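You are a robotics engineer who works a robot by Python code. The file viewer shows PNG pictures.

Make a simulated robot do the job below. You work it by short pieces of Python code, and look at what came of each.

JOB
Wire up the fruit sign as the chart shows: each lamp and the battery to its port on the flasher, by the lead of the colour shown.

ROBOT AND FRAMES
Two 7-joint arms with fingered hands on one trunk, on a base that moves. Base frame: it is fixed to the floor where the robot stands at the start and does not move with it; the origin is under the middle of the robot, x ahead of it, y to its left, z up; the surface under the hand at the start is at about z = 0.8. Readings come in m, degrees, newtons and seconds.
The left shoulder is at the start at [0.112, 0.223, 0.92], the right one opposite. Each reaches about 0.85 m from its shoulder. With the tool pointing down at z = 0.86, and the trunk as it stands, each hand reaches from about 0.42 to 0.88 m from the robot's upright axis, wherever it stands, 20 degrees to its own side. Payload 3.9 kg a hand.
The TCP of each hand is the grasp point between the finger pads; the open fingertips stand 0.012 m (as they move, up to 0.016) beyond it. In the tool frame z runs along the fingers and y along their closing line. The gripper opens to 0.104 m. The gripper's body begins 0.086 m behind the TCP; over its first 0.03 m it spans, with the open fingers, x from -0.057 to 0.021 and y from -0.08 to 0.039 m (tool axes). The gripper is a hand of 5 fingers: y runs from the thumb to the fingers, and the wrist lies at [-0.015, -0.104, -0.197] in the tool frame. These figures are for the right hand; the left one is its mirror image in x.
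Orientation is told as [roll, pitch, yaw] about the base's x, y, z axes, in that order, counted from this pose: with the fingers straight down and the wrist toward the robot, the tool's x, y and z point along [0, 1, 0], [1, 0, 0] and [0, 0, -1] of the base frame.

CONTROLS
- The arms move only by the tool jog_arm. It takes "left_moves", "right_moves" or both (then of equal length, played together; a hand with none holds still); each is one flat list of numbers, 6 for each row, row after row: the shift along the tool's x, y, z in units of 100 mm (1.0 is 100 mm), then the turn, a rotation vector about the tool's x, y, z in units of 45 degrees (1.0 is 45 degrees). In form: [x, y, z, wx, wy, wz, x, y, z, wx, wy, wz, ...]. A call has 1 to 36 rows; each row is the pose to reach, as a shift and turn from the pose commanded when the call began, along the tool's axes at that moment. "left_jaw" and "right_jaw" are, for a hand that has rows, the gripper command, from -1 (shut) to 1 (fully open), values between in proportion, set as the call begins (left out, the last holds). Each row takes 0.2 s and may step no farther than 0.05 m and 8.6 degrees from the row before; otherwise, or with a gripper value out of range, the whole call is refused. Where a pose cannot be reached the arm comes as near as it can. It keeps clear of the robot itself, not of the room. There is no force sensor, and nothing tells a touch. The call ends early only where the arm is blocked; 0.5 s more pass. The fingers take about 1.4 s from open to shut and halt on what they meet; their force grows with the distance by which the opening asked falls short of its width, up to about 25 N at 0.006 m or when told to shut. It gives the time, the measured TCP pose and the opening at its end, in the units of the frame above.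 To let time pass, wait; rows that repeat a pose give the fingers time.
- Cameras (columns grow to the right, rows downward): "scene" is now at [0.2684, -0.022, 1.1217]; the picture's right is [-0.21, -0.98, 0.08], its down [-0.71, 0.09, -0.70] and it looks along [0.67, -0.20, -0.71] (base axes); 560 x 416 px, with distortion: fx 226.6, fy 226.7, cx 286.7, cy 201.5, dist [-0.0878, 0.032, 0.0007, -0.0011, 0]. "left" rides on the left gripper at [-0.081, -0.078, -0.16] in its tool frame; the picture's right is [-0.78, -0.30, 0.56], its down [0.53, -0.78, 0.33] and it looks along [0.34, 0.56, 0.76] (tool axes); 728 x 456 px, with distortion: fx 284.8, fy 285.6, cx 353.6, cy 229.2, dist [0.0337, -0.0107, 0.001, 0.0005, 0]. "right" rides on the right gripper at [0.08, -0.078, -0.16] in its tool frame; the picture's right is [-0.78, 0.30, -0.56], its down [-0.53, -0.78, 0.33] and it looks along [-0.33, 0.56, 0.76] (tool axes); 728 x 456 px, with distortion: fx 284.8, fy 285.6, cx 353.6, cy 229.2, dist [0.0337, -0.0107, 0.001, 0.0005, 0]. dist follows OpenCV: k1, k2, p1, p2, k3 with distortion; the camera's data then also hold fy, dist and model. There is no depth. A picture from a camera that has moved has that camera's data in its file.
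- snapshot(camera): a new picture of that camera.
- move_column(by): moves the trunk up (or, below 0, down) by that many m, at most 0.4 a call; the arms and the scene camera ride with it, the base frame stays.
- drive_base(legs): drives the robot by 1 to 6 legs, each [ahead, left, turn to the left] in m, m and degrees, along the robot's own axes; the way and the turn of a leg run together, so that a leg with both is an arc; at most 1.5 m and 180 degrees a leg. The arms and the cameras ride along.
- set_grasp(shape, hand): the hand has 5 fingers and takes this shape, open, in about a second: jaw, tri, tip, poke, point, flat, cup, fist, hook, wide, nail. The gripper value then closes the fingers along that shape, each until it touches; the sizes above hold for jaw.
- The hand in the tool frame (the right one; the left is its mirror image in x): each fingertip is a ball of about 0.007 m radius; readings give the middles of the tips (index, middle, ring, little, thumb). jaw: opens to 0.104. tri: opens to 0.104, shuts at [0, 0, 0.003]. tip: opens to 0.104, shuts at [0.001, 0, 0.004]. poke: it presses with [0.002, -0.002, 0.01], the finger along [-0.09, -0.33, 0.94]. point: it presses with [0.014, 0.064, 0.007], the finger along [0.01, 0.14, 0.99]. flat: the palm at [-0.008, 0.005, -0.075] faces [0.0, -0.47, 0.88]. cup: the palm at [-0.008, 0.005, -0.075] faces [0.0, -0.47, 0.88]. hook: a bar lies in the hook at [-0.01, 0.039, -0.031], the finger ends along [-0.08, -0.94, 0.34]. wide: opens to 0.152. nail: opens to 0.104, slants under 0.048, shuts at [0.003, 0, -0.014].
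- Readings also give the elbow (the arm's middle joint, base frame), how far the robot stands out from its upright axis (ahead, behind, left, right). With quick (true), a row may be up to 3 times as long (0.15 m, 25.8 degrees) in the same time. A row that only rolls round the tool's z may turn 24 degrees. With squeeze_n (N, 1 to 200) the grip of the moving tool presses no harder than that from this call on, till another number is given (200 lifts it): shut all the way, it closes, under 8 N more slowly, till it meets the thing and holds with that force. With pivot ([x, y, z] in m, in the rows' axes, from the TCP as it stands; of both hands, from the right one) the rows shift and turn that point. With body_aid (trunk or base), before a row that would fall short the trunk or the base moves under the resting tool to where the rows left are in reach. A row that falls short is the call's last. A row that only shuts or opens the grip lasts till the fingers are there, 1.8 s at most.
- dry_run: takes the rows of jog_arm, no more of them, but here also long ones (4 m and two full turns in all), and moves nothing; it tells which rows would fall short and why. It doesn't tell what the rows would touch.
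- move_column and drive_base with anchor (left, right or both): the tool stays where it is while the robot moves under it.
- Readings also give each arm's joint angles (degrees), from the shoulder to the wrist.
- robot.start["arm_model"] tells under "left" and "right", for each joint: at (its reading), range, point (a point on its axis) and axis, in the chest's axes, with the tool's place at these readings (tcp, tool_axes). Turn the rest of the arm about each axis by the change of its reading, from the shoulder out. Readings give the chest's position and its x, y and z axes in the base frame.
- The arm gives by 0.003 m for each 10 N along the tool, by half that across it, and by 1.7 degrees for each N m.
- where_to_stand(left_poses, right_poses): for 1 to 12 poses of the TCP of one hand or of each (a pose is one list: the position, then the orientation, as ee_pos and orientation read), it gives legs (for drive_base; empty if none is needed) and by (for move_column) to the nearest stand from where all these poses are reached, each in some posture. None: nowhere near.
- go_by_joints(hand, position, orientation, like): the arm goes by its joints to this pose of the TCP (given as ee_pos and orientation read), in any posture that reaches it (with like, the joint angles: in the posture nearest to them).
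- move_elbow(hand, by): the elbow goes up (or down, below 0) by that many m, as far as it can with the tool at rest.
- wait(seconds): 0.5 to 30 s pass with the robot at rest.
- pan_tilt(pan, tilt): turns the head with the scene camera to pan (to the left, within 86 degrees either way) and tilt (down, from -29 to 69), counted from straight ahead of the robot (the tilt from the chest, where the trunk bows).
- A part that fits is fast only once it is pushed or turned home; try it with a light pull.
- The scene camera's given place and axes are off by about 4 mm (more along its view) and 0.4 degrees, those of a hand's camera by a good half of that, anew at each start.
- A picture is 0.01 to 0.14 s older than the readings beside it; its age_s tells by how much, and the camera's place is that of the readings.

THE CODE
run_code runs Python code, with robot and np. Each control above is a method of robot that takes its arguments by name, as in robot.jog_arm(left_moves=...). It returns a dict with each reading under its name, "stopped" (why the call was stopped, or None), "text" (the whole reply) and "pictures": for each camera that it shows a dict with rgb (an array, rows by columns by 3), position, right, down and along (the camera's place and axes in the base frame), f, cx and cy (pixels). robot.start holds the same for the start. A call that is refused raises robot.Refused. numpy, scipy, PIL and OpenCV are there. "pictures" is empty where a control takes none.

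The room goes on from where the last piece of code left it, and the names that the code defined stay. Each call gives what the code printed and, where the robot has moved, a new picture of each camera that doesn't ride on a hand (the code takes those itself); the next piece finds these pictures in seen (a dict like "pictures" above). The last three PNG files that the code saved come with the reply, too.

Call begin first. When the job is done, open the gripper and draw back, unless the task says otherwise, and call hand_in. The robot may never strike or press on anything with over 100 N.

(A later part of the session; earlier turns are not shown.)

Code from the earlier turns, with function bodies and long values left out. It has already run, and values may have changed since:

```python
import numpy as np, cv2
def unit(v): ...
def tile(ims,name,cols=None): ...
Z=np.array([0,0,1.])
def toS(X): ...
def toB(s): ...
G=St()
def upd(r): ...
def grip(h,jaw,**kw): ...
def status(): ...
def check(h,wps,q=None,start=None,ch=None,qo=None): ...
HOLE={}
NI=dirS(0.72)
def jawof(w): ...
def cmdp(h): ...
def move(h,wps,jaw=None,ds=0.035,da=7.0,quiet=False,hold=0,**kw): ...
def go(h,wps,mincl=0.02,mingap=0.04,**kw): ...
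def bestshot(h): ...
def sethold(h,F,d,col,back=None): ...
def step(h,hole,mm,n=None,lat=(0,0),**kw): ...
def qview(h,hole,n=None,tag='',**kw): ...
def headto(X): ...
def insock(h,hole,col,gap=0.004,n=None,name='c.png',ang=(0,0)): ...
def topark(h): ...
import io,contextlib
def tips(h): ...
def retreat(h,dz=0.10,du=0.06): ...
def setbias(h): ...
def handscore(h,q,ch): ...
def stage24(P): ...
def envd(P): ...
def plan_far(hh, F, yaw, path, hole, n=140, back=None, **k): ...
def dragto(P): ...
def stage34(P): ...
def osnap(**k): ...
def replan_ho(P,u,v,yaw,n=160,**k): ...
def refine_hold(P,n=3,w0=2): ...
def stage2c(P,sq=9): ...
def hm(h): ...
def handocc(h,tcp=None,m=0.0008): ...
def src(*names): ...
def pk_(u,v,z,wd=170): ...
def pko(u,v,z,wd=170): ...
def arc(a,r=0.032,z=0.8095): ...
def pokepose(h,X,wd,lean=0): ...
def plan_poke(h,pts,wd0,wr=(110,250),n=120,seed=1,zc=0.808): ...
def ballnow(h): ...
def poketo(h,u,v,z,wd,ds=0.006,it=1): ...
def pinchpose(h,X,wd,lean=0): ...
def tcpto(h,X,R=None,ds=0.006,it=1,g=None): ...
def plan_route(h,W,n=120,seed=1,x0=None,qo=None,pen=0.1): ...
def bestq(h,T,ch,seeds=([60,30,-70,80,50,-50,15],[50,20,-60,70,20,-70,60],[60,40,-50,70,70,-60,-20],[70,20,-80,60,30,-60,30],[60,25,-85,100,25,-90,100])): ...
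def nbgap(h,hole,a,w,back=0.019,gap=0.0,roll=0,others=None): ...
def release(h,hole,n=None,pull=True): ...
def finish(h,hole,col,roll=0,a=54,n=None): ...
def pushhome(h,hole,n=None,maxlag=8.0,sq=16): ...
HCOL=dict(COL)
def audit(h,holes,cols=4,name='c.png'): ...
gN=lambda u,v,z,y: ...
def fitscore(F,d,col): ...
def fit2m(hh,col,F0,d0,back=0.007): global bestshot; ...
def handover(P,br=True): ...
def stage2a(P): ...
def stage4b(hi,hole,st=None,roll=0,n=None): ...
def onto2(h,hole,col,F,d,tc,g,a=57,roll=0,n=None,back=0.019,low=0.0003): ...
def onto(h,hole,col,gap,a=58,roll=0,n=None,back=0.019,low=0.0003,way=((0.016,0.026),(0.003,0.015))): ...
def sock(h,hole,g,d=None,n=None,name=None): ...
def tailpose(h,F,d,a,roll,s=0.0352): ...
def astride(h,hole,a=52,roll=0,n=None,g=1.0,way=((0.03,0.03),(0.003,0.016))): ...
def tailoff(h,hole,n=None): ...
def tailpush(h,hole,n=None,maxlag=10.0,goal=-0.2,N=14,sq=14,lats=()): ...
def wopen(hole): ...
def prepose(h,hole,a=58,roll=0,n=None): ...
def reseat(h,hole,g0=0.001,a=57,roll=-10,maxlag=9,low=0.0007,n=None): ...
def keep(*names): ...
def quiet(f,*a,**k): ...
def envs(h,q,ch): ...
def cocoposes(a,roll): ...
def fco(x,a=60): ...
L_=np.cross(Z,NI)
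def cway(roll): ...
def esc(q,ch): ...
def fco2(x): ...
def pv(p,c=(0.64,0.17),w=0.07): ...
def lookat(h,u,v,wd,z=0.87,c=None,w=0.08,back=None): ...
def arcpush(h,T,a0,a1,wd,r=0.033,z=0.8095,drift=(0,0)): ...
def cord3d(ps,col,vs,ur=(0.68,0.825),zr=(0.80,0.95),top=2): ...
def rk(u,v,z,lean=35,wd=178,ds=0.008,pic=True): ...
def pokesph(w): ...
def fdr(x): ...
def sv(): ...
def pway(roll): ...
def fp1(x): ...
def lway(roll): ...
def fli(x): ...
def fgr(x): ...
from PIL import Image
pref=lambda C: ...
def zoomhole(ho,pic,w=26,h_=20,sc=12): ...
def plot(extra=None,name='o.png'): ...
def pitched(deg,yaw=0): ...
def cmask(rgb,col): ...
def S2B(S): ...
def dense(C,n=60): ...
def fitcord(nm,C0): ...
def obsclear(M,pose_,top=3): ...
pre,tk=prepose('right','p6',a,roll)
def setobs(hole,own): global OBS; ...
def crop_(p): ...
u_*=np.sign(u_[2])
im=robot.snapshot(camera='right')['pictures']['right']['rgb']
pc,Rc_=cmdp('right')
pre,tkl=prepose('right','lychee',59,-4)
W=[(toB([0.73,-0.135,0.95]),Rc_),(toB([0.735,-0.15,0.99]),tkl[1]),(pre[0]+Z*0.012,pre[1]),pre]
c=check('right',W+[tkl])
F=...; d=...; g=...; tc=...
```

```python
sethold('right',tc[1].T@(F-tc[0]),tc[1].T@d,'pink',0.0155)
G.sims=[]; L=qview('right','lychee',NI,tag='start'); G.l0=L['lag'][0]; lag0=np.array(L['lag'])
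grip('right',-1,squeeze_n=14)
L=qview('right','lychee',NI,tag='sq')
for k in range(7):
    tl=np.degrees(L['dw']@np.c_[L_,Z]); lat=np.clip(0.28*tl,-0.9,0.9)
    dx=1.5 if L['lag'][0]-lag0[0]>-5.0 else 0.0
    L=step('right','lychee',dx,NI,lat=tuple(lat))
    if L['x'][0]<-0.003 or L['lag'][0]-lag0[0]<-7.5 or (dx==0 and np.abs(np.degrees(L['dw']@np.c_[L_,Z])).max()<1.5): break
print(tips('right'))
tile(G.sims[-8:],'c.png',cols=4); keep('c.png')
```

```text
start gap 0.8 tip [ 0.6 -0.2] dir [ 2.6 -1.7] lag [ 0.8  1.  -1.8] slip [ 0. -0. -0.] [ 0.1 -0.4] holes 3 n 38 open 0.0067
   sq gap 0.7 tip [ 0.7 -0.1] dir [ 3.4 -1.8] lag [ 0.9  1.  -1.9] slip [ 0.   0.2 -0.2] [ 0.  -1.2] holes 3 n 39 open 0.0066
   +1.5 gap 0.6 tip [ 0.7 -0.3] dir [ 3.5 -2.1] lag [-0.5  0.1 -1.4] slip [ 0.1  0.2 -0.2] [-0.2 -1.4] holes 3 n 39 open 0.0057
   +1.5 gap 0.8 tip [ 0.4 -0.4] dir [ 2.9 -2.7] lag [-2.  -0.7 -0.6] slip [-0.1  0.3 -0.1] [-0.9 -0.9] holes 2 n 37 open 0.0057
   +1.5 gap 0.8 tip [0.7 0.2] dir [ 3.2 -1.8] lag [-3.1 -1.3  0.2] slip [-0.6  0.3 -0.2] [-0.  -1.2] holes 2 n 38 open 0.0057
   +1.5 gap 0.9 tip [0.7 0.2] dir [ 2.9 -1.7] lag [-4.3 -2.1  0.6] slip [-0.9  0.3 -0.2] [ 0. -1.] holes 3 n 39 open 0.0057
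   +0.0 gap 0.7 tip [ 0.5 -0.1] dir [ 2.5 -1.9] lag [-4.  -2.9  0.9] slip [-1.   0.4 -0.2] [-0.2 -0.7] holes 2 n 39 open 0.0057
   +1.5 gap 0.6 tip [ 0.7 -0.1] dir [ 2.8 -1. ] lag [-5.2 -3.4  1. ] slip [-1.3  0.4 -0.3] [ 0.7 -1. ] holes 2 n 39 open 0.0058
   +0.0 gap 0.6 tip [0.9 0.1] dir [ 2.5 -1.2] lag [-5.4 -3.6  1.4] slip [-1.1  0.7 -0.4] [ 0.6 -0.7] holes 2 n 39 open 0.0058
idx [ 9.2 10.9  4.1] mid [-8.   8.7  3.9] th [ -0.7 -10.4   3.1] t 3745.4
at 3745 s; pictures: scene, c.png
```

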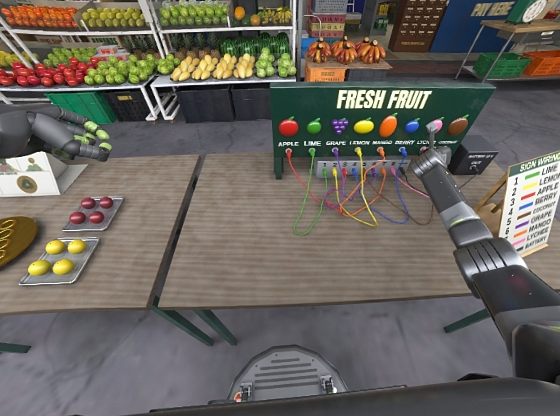

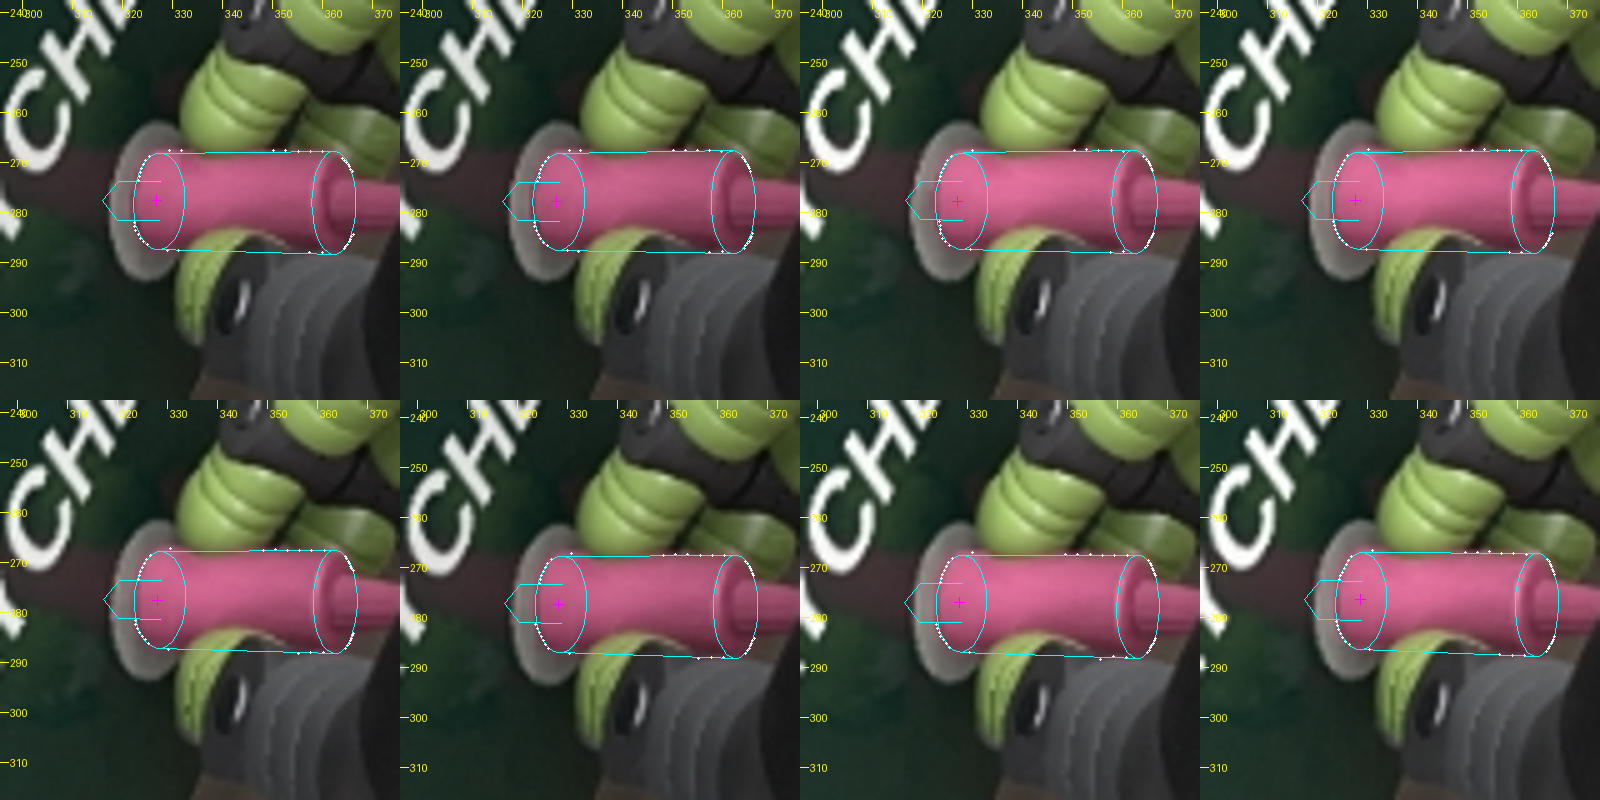

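```python
for k in range(3):
    tl=np.degrees(L['dw']@np.c_[L_,Z])
    if abs(tl[0])<1.2: break
    L=step('right','lychee',0.3,NI,lat=(0.9,float(np.clip(0.28*tl[1],-0.5,0.5))))
print(tips('right'))
tile(G.sims[-4:],'c.png',cols=4); keep('c.png')
```

```text
+0.3 gap 0.5 tip [ 0.9 -0. ] dir [ 1.7 -0.6] lag [-5.6 -3.9  1.3] slip [-1.   0.9 -0.5] [1. 0.] holes 2 n 40 open 0.0058
   +0.3 gap 0.6 tip [0.9 0.2] dir [ 1.4 -0.8] lag [-5.9 -4.7  1.8] slip [-1.2  0.9 -0.5] [0.8 0.3] holes 2 n 40 open 0.0058
   +0.3 gap 0.6 tip [0.9 0.4] dir [ 1.4 -0.9] lag [-6.2 -5.5  2.1] slip [-1.2  1.  -0.5] [0.7 0.3] holes 2 n 40 open 0.0058
idx [ 9.3 11.9  3.6] mid [-8.   8.7  3.9] th [ -0.7 -10.4   3.1] t 3746.6
at 3747 s; pictures: scene, c.png
```

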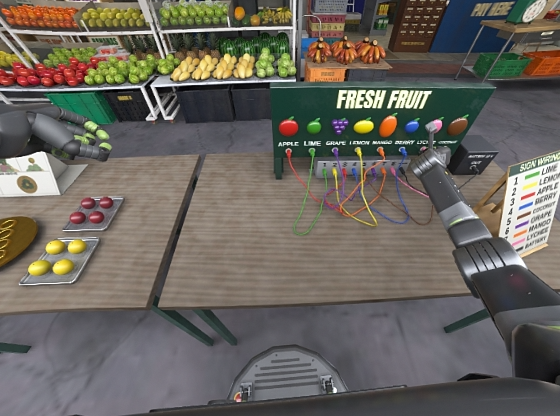

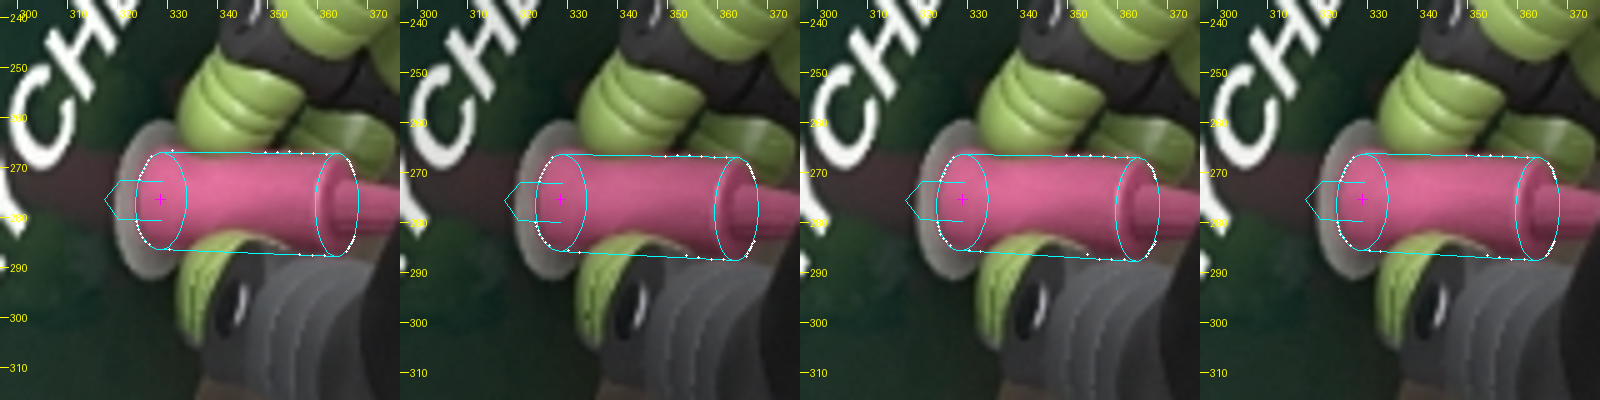

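```python
for k,(fa,fl) in enumerate(((0.25,0.4),(0.5,0.5),(0.9,0.8))):
    L=G.last; pc,Rc_=cmdp('right'); lag=np.array(L['lag'])-lag0*[1,0.5,0.7]
    d=NI*(lag[0]+1.0)*fa+(L_*lag[1]+Z*lag[2])*fl
    move('right',(pc+d/1000,Rc_),quiet=True)
    L=qview('right','lychee',NI,tag='un%d'%k)
grip('right',jawof(0.022)); G.filled.add('lychee'); G.held.pop('right')
print(tips('right'))
pc,Rc_=cmdp('right'); u_=unit(np.cross(NI,Rc_[:,1])); u_*=np.sign(u_[2])
move('right',[(pc-NI*0.003+u_*0.008,Rc_),(pc-NI*0.010+u_*0.02,Rc_),(pc-NI*0.028+u_*0.032,Rc_),(pc-NI*0.055+u_*0.045,Rc_)],ds=0.007,quiet=True)
quiet(audit,'right',['lychee','berry','p9'],name='a.png')
pc,Rc_=cmdp('right')
go('right',[(toB([0.755,-0.22,0.99]),Rc_)],ds=0.02,quiet=True,mincl=0.05)
quiet(audit,'right',['lychee','berry','coconut','p7','p8','p9'],name='o.png'); keep('a.png','o.png')
```

```text
un0 gap 0.7 tip [1.1 0.5] dir [ 1.7 -1. ] lag [-4.7 -3.1  1. ] slip [-1.2  0.9 -0.5] [0.6 0.1] holes 2 n 40 open 0.0062
   un1 gap 0.5 tip [1.  0.3] dir [ 1.6 -1. ] lag [-2.4 -1.4 -0.3] slip [-1.1  0.9 -0.5] [0.6 0.3] holes 2 n 40 open 0.0062
   un2 gap 0.5 tip [1.  0.4] dir [ 1.8 -1.3] lag [-0.6  0.  -0.8] slip [-0.9  0.8 -0.4] [0.5 0.3] holes 2 n 40 open 0.0062
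idx [ 9.1 18.6  3.3] mid [-8.4 18.2  4.5] th [  0.4 -19.2   3. ] t 3749.4
  in socket lychee gap -4.4 tilt(left,up) [1.2 1.3] off [0.  0.1] n 43 res 0.22 holes 3
  in socket berry gap 0.2 tilt(left,up) [-0.1  1.3] off [0.1 0.2] n 56 res 0.14 holes 3
  in socket p9 gap 0.0 tilt(left,up) [1.1 1.3] off [-0.   0.1] n 56 res 0.07 holes 3
  in socket lychee gap -3.9 tilt(left,up) [1. 1.] off [0. 0.] n 47 res 0.16 holes 2
  in socket berry gap -0.1 tilt(left,up) [0.4 2. ] off [0.1 0.1] n 56 res 0.12 holes 2
  in socket coconut gap 0.1 tilt(left,up) [ 0.5 -2. ] off [-0.1  0.1] n 46 res 0.06 holes 2
  in socket p7 gap 0.2 tilt(left,up) [-0.3 -0.5] off [0.2 0.1] n 56 res 0.1 holes 2
  in socket p8 gap 0.2 tilt(left,up) [-0.7 -0.9] off [-0.  0.] n 48 res 0.08 holes 2
  in socket p9 gap -0.0 tilt(left,up) [1.  0.6] off [0.  0.1] n 56 res 0.1 holes 2
at 3755 s; pictures: scene, a.png, o.png
```

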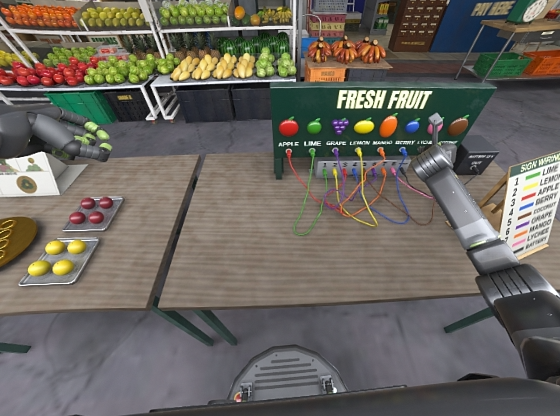

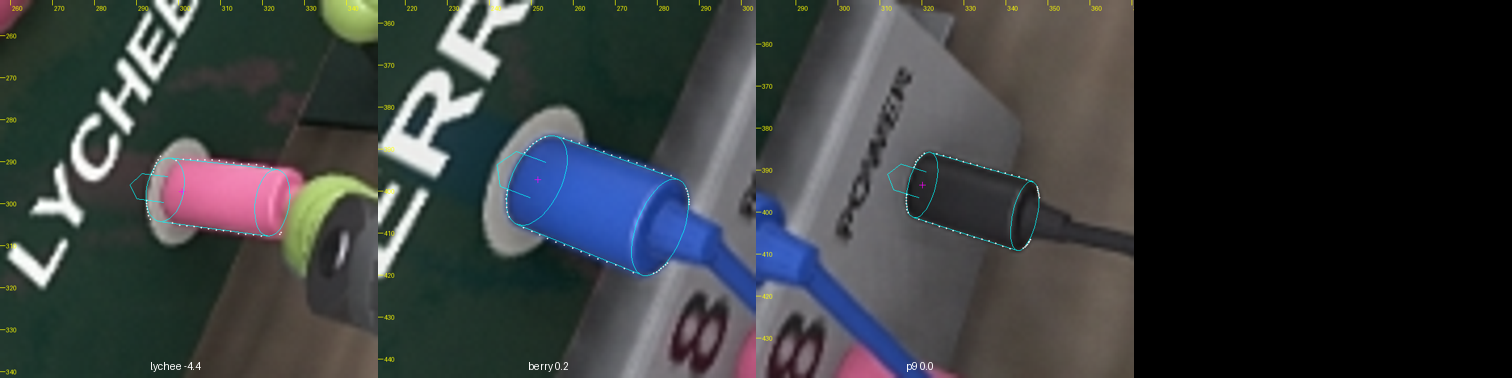

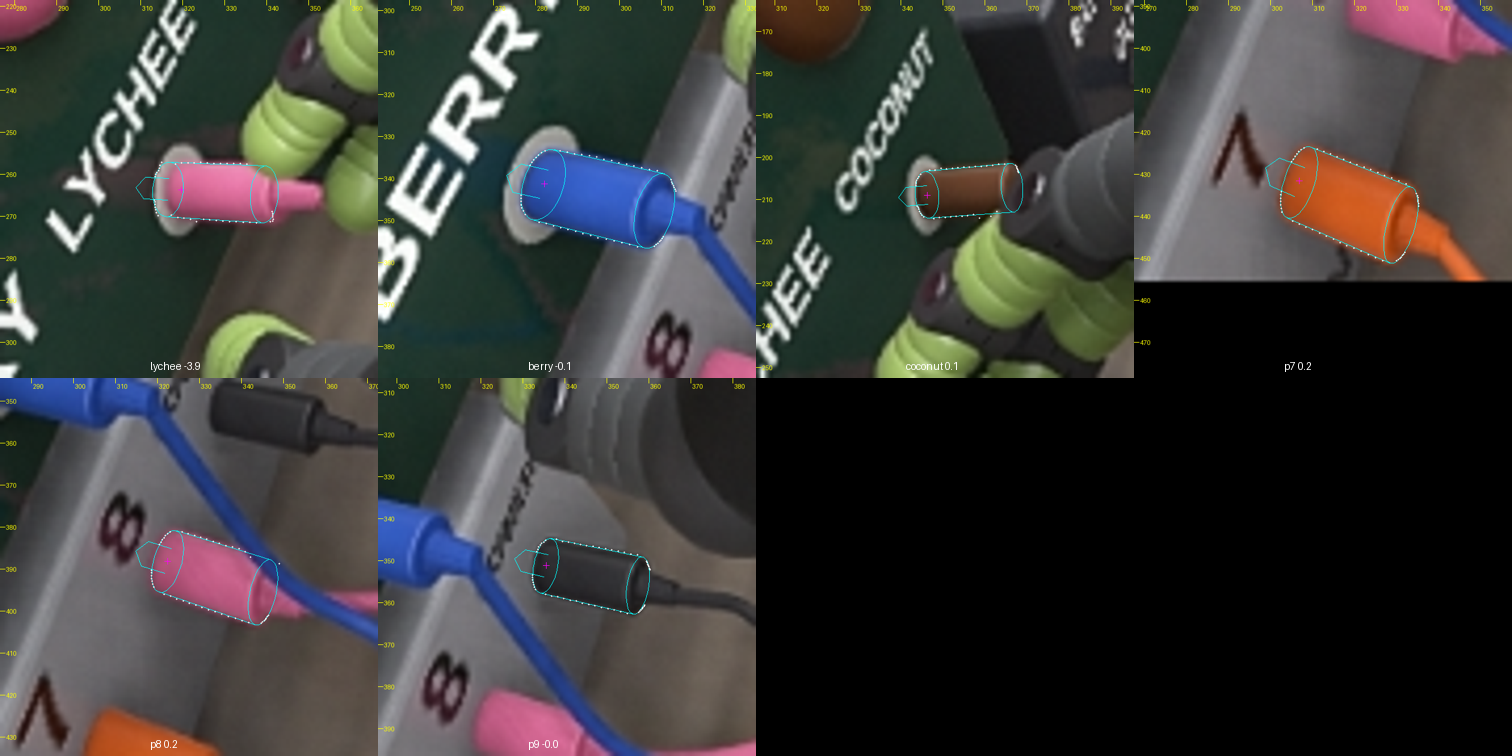

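```python
AUD={k:[] for k in HOLE}
def meas_(ho):
    for g0 in (0.001,0.0022):
        b=io.StringIO()
        try:
            with contextlib.redirect_stdout(b): g=insock('right',ho,HCOL[ho],gap=g0,name=None)[3]
        except Exception: return None
        t=b.getvalue(); n_=int(t.split(' n ')[1].split()[0])
        if n_>=50 and g>-1.2: return round(g,1)
    return None
pc,Rc_=cmdp('right')
for v in (-0.235,-0.19,-0.14,-0.09,-0.04,0.01,0.06,0.11,0.16,0.2):
    go('right',[(toB([0.755 if v<-0.15 else 0.748,v,0.995]),Rc_)],ds=0.025,quiet=True,mincl=0.05)
    for ho,P_ in HOLE.items():
        dv=toS(np.array(P_))[1]-v
        if (-0.2<dv<0.1) or (ho=='batt' and v<-0.1):
            g=meas_(ho)
            if g is not None: AUD[ho].append(g)
for k,v in AUD.items(): print(k,v,round(float(np.median(v)),2) if v else None)
Image.fromarray(bestshot('right')['rgb']).resize((1456,912)).save('r.png'); keep('r.png')
```

```text
apple [np.float64(0.1), np.float64(-0.1)] 0.0
lime [np.float64(-0.1), np.float64(-0.2)] -0.15
grape [np.float64(-0.2)] -0.2
lemon [np.float64(0.4), np.float64(0.5), np.float64(0.3), np.float64(0.0)] 0.35
mango [np.float64(0.1), np.float64(-0.1), np.float64(0.2)] 0.1
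berry [np.float64(-0.0), np.float64(-0.1), np.float64(0.2)] 0.0
lychee [np.float64(-0.2), np.float64(0.3)] 0.05
coconut [] None
p1 [np.float64(0.0), np.float64(0.3)] 0.15
p2 [np.float64(0.4)] 0.4
p3 [np.float64(0.4), np.float64(0.5)] 0.45
p4 [np.float64(0.3)] 0.3
p5 [np.float64(0.1), np.float64(0.2)] 0.15
p6 [np.float64(0.2)] 0.2
p7 [np.float64(-0.0), np.float64(0.2)] 0.1
p8 [np.float64(0.1), np.float64(0.3)] 0.2
p9 [np.float64(-0.1)] -0.1
batt [np.float64(0.6), np.float64(0.8)] 0.7
at 3765 s; pictures: scene, r.png
```

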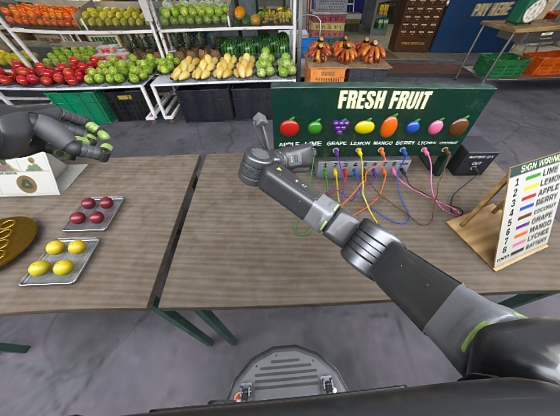

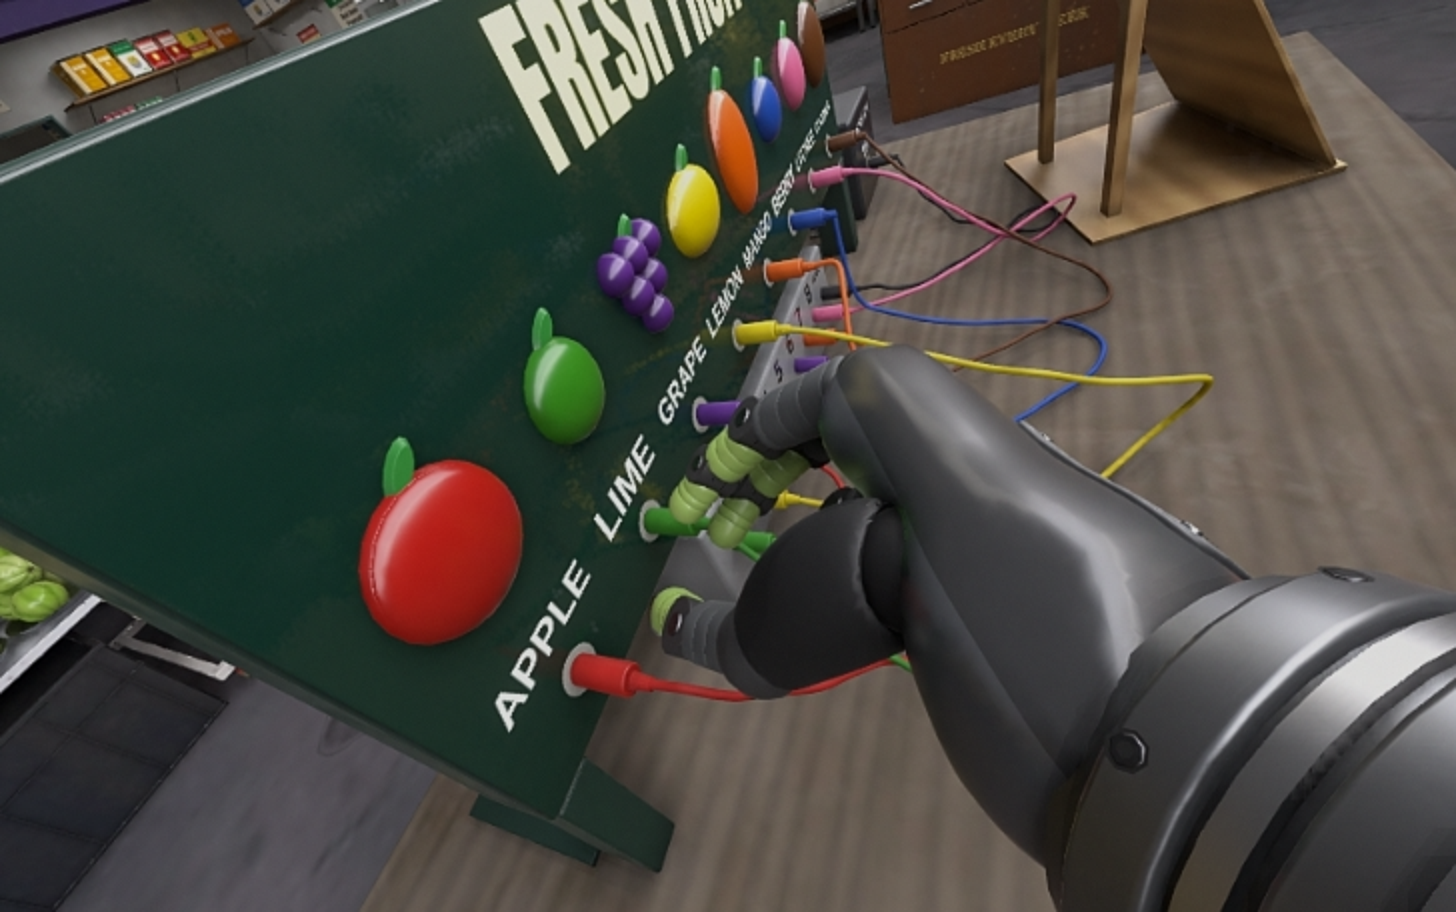

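```python
retreat('right'); topark('right')
status()
headto(toB((0.72,-0.12,0.88)))
p=bestshot('scene') if False else robot.snapshot(camera='scene')['pictures']['scene']
Image.fromarray(p['rgb']).resize((1680,1248),Image.BICUBIC).save('o.png'); keep('o.png')
```

```text
reach right [ 53.  77. -18. 130.  74. -78.  92.] ((0.115, 'elbow-table'), 0.186, 5) elbow off 0.061
    at [ 0.527 -0.007  1.193] [ 54.  75. -19. 131.  73. -80.  93.] t 3771.5
base [0.093 0.245 2.5  ] chest z 1.2021 gap 0.471
  left [0.4948 0.5323 1.1941] [ 50.  72. -12. 132.  73. -84.  92.] (0.23, 'palm-table') open 0.0275
  right [ 0.5266 -0.0067  1.1934] [ 54.  75. -19. 131.  73. -80.  93.] (0.251, 'palm-easel') open 0.0207
at 3773 s; pictures: scene, o.png
```

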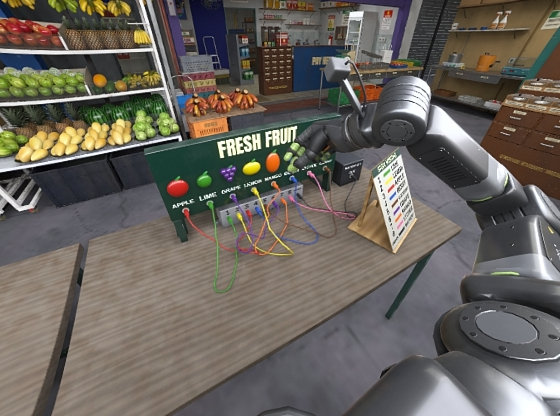

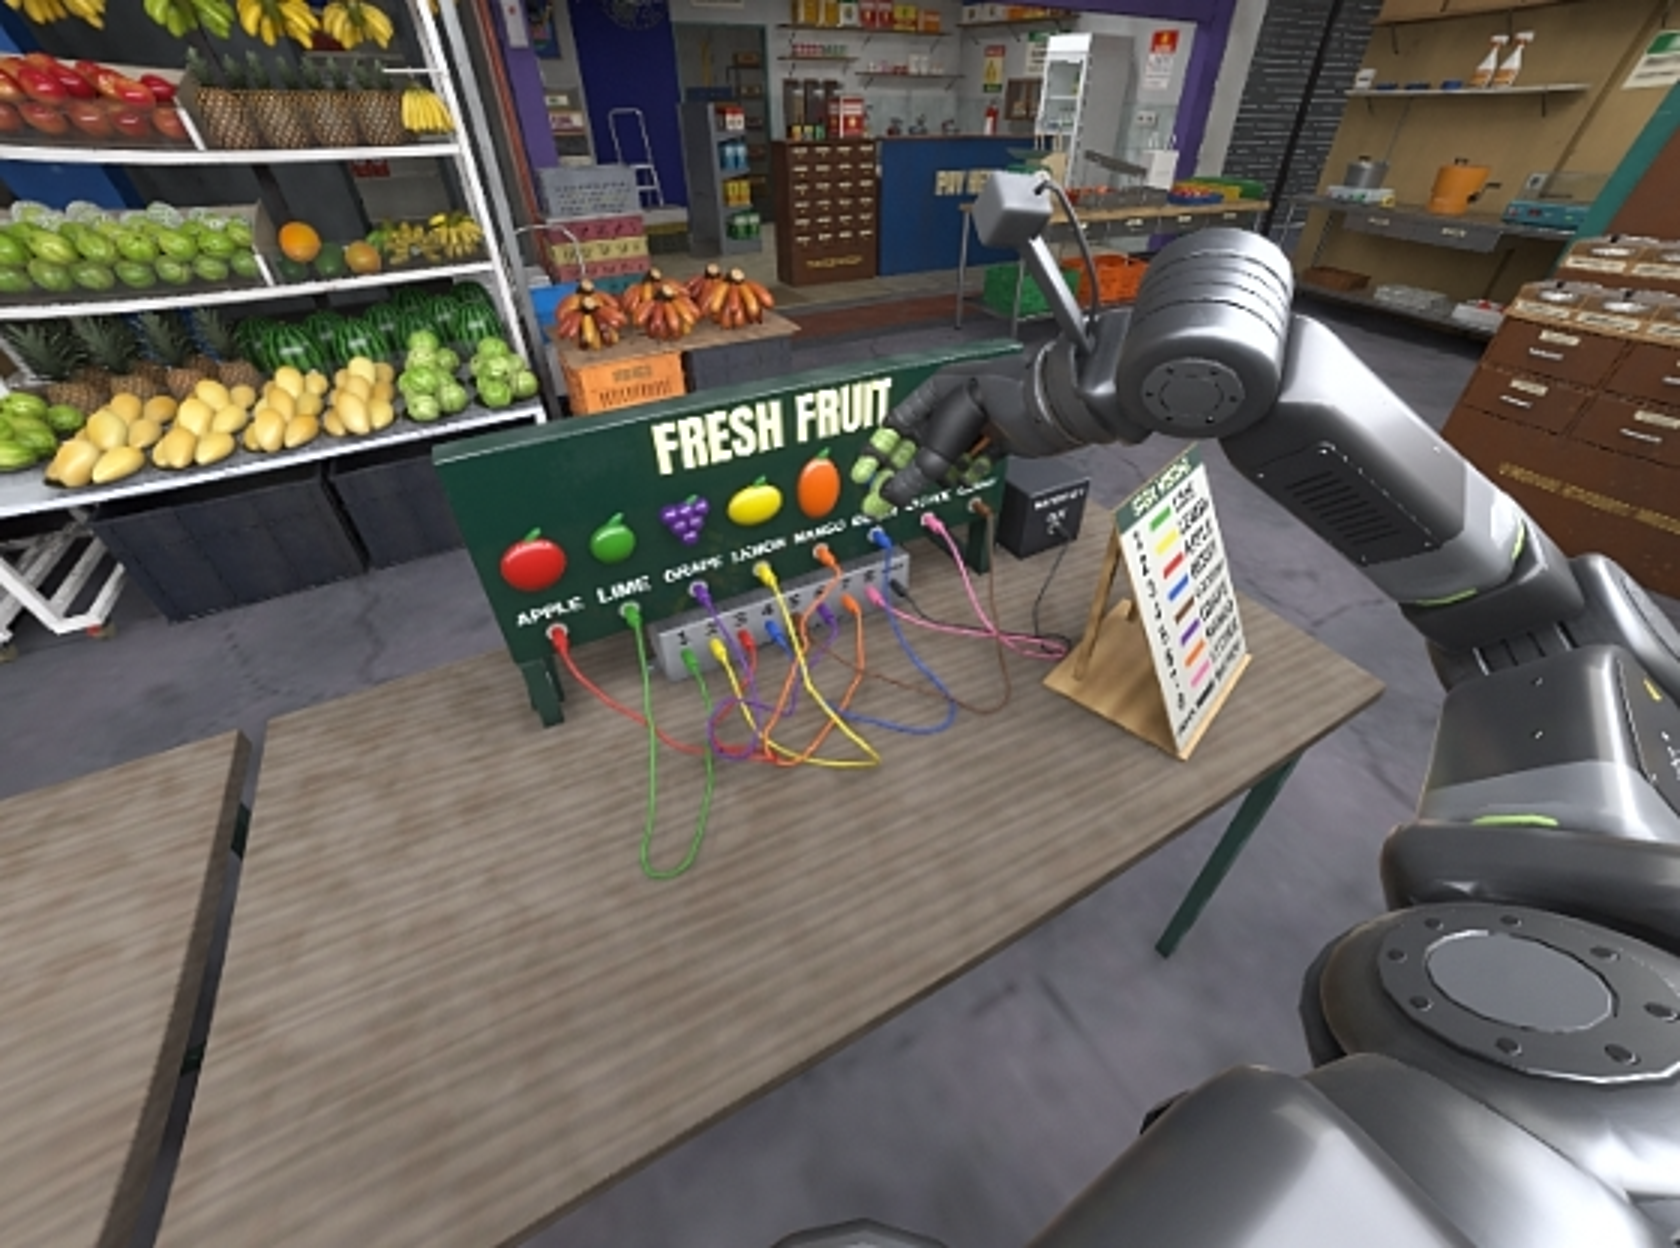

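```python
grip('right',1); grip('left',1)
ims_=[]
for k in range(6):
    upd(robot.wait(seconds=0.7 if k<4 else 10))
    p=robot.snapshot(camera='scene')['pictures']['scene']; ims_.append(p['rgb'])
    print([p['rgb'][y-1:y+2,x-1:x+2].reshape(-1,3).mean(0).round().astype(int).tolist() for x,y in ((177,189),(204,181),(251,168),(273,162))])
im=Image.new('RGB',(1680,1200))
im.paste(Image.fromarray(robot.start['pictures']['scene']['rgb']).resize((840,624),Image.BICUBIC),(0,0))
im.paste(Image.fromarray(ims_[-1]).resize((840,624),Image.BICUBIC),(840,0))
im.paste(Image.fromarray(ims_[0]).crop((140,120,430,300)).resize((840,521),Image.BICUBIC),(0,640))
im.paste(Image.fromarray(ims_[-1]).crop((140,120,430,300)).resize((840,521),Image.BICUBIC),(840,640))
im.save('o.png'); keep('o.png'); status()
```

```text
[[198, 37, 31], [67, 153, 43], [238, 221, 18], [240, 107, 20]]
[[197, 37, 30], [68, 154, 43], [239, 221, 18], [240, 107, 20]]
[[198, 38, 31], [67, 153, 43], [239, 221, 18], [240, 108, 20]]
[[198, 38, 31], [67, 153, 42], [238, 222, 18], [241, 108, 20]]
[[198, 38, 31], [68, 154, 43], [238, 222, 18], [241, 107, 20]]
[[198, 38, 31], [68, 154, 43], [239, 221, 18], [241, 108, 20]]
base [0.093 0.245 2.5  ] chest z 1.2021 gap 0.471
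  left [0.4936 0.5359 1.1935] [ 50.  72. -12. 132.  73. -83.  92.] (0.23, 'palm-table') open 0.0945
  right [ 0.5275 -0.0044  1.1923] [ 55.  75. -19. 131.  73. -80.  93.] (0.252, 'palm-easel') open 0.1022
at 3804 s; pictures: scene, o.png
```

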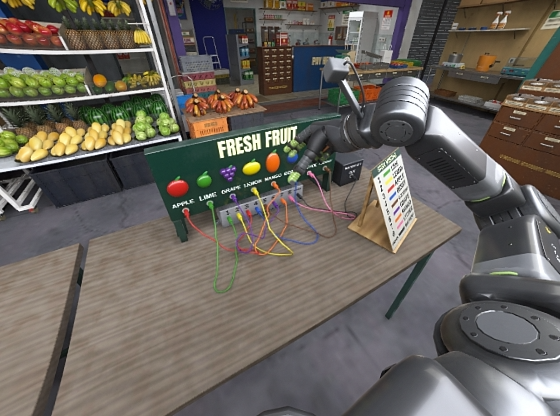

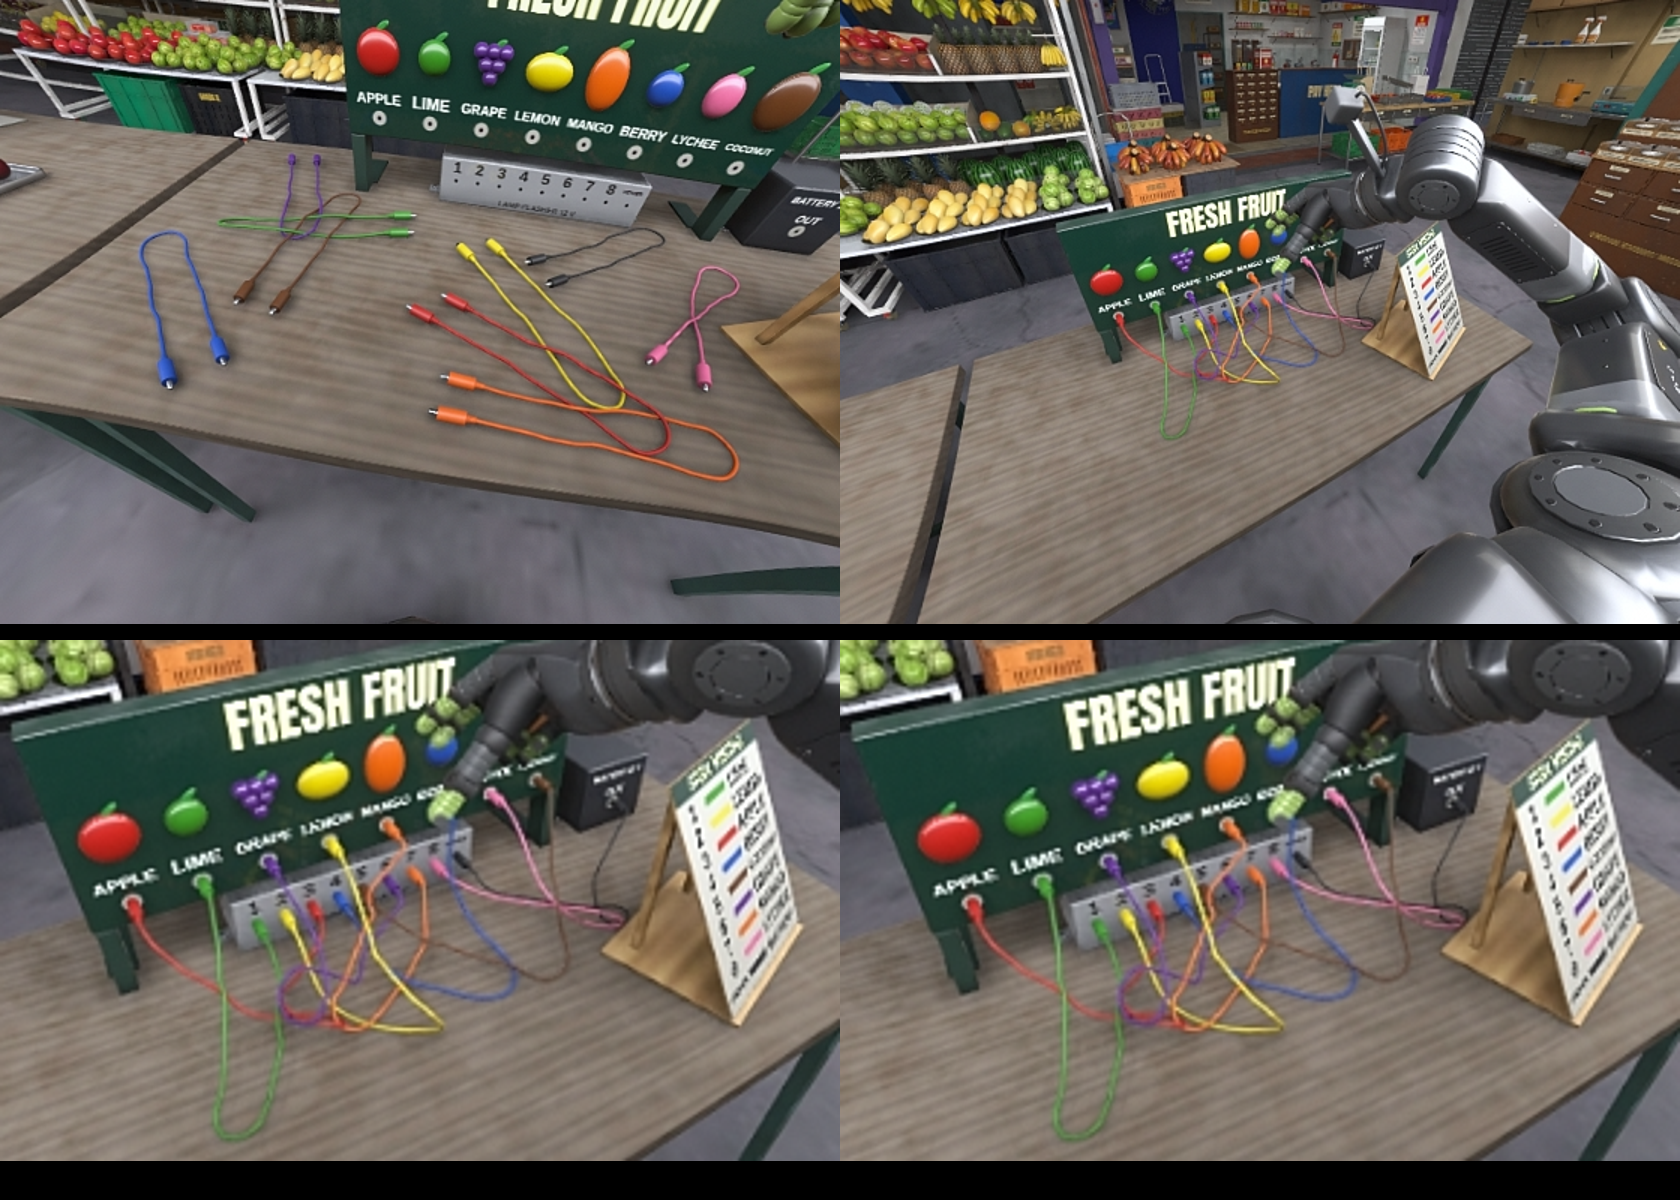

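Request:
hand_in()

```text
Handed in.
```

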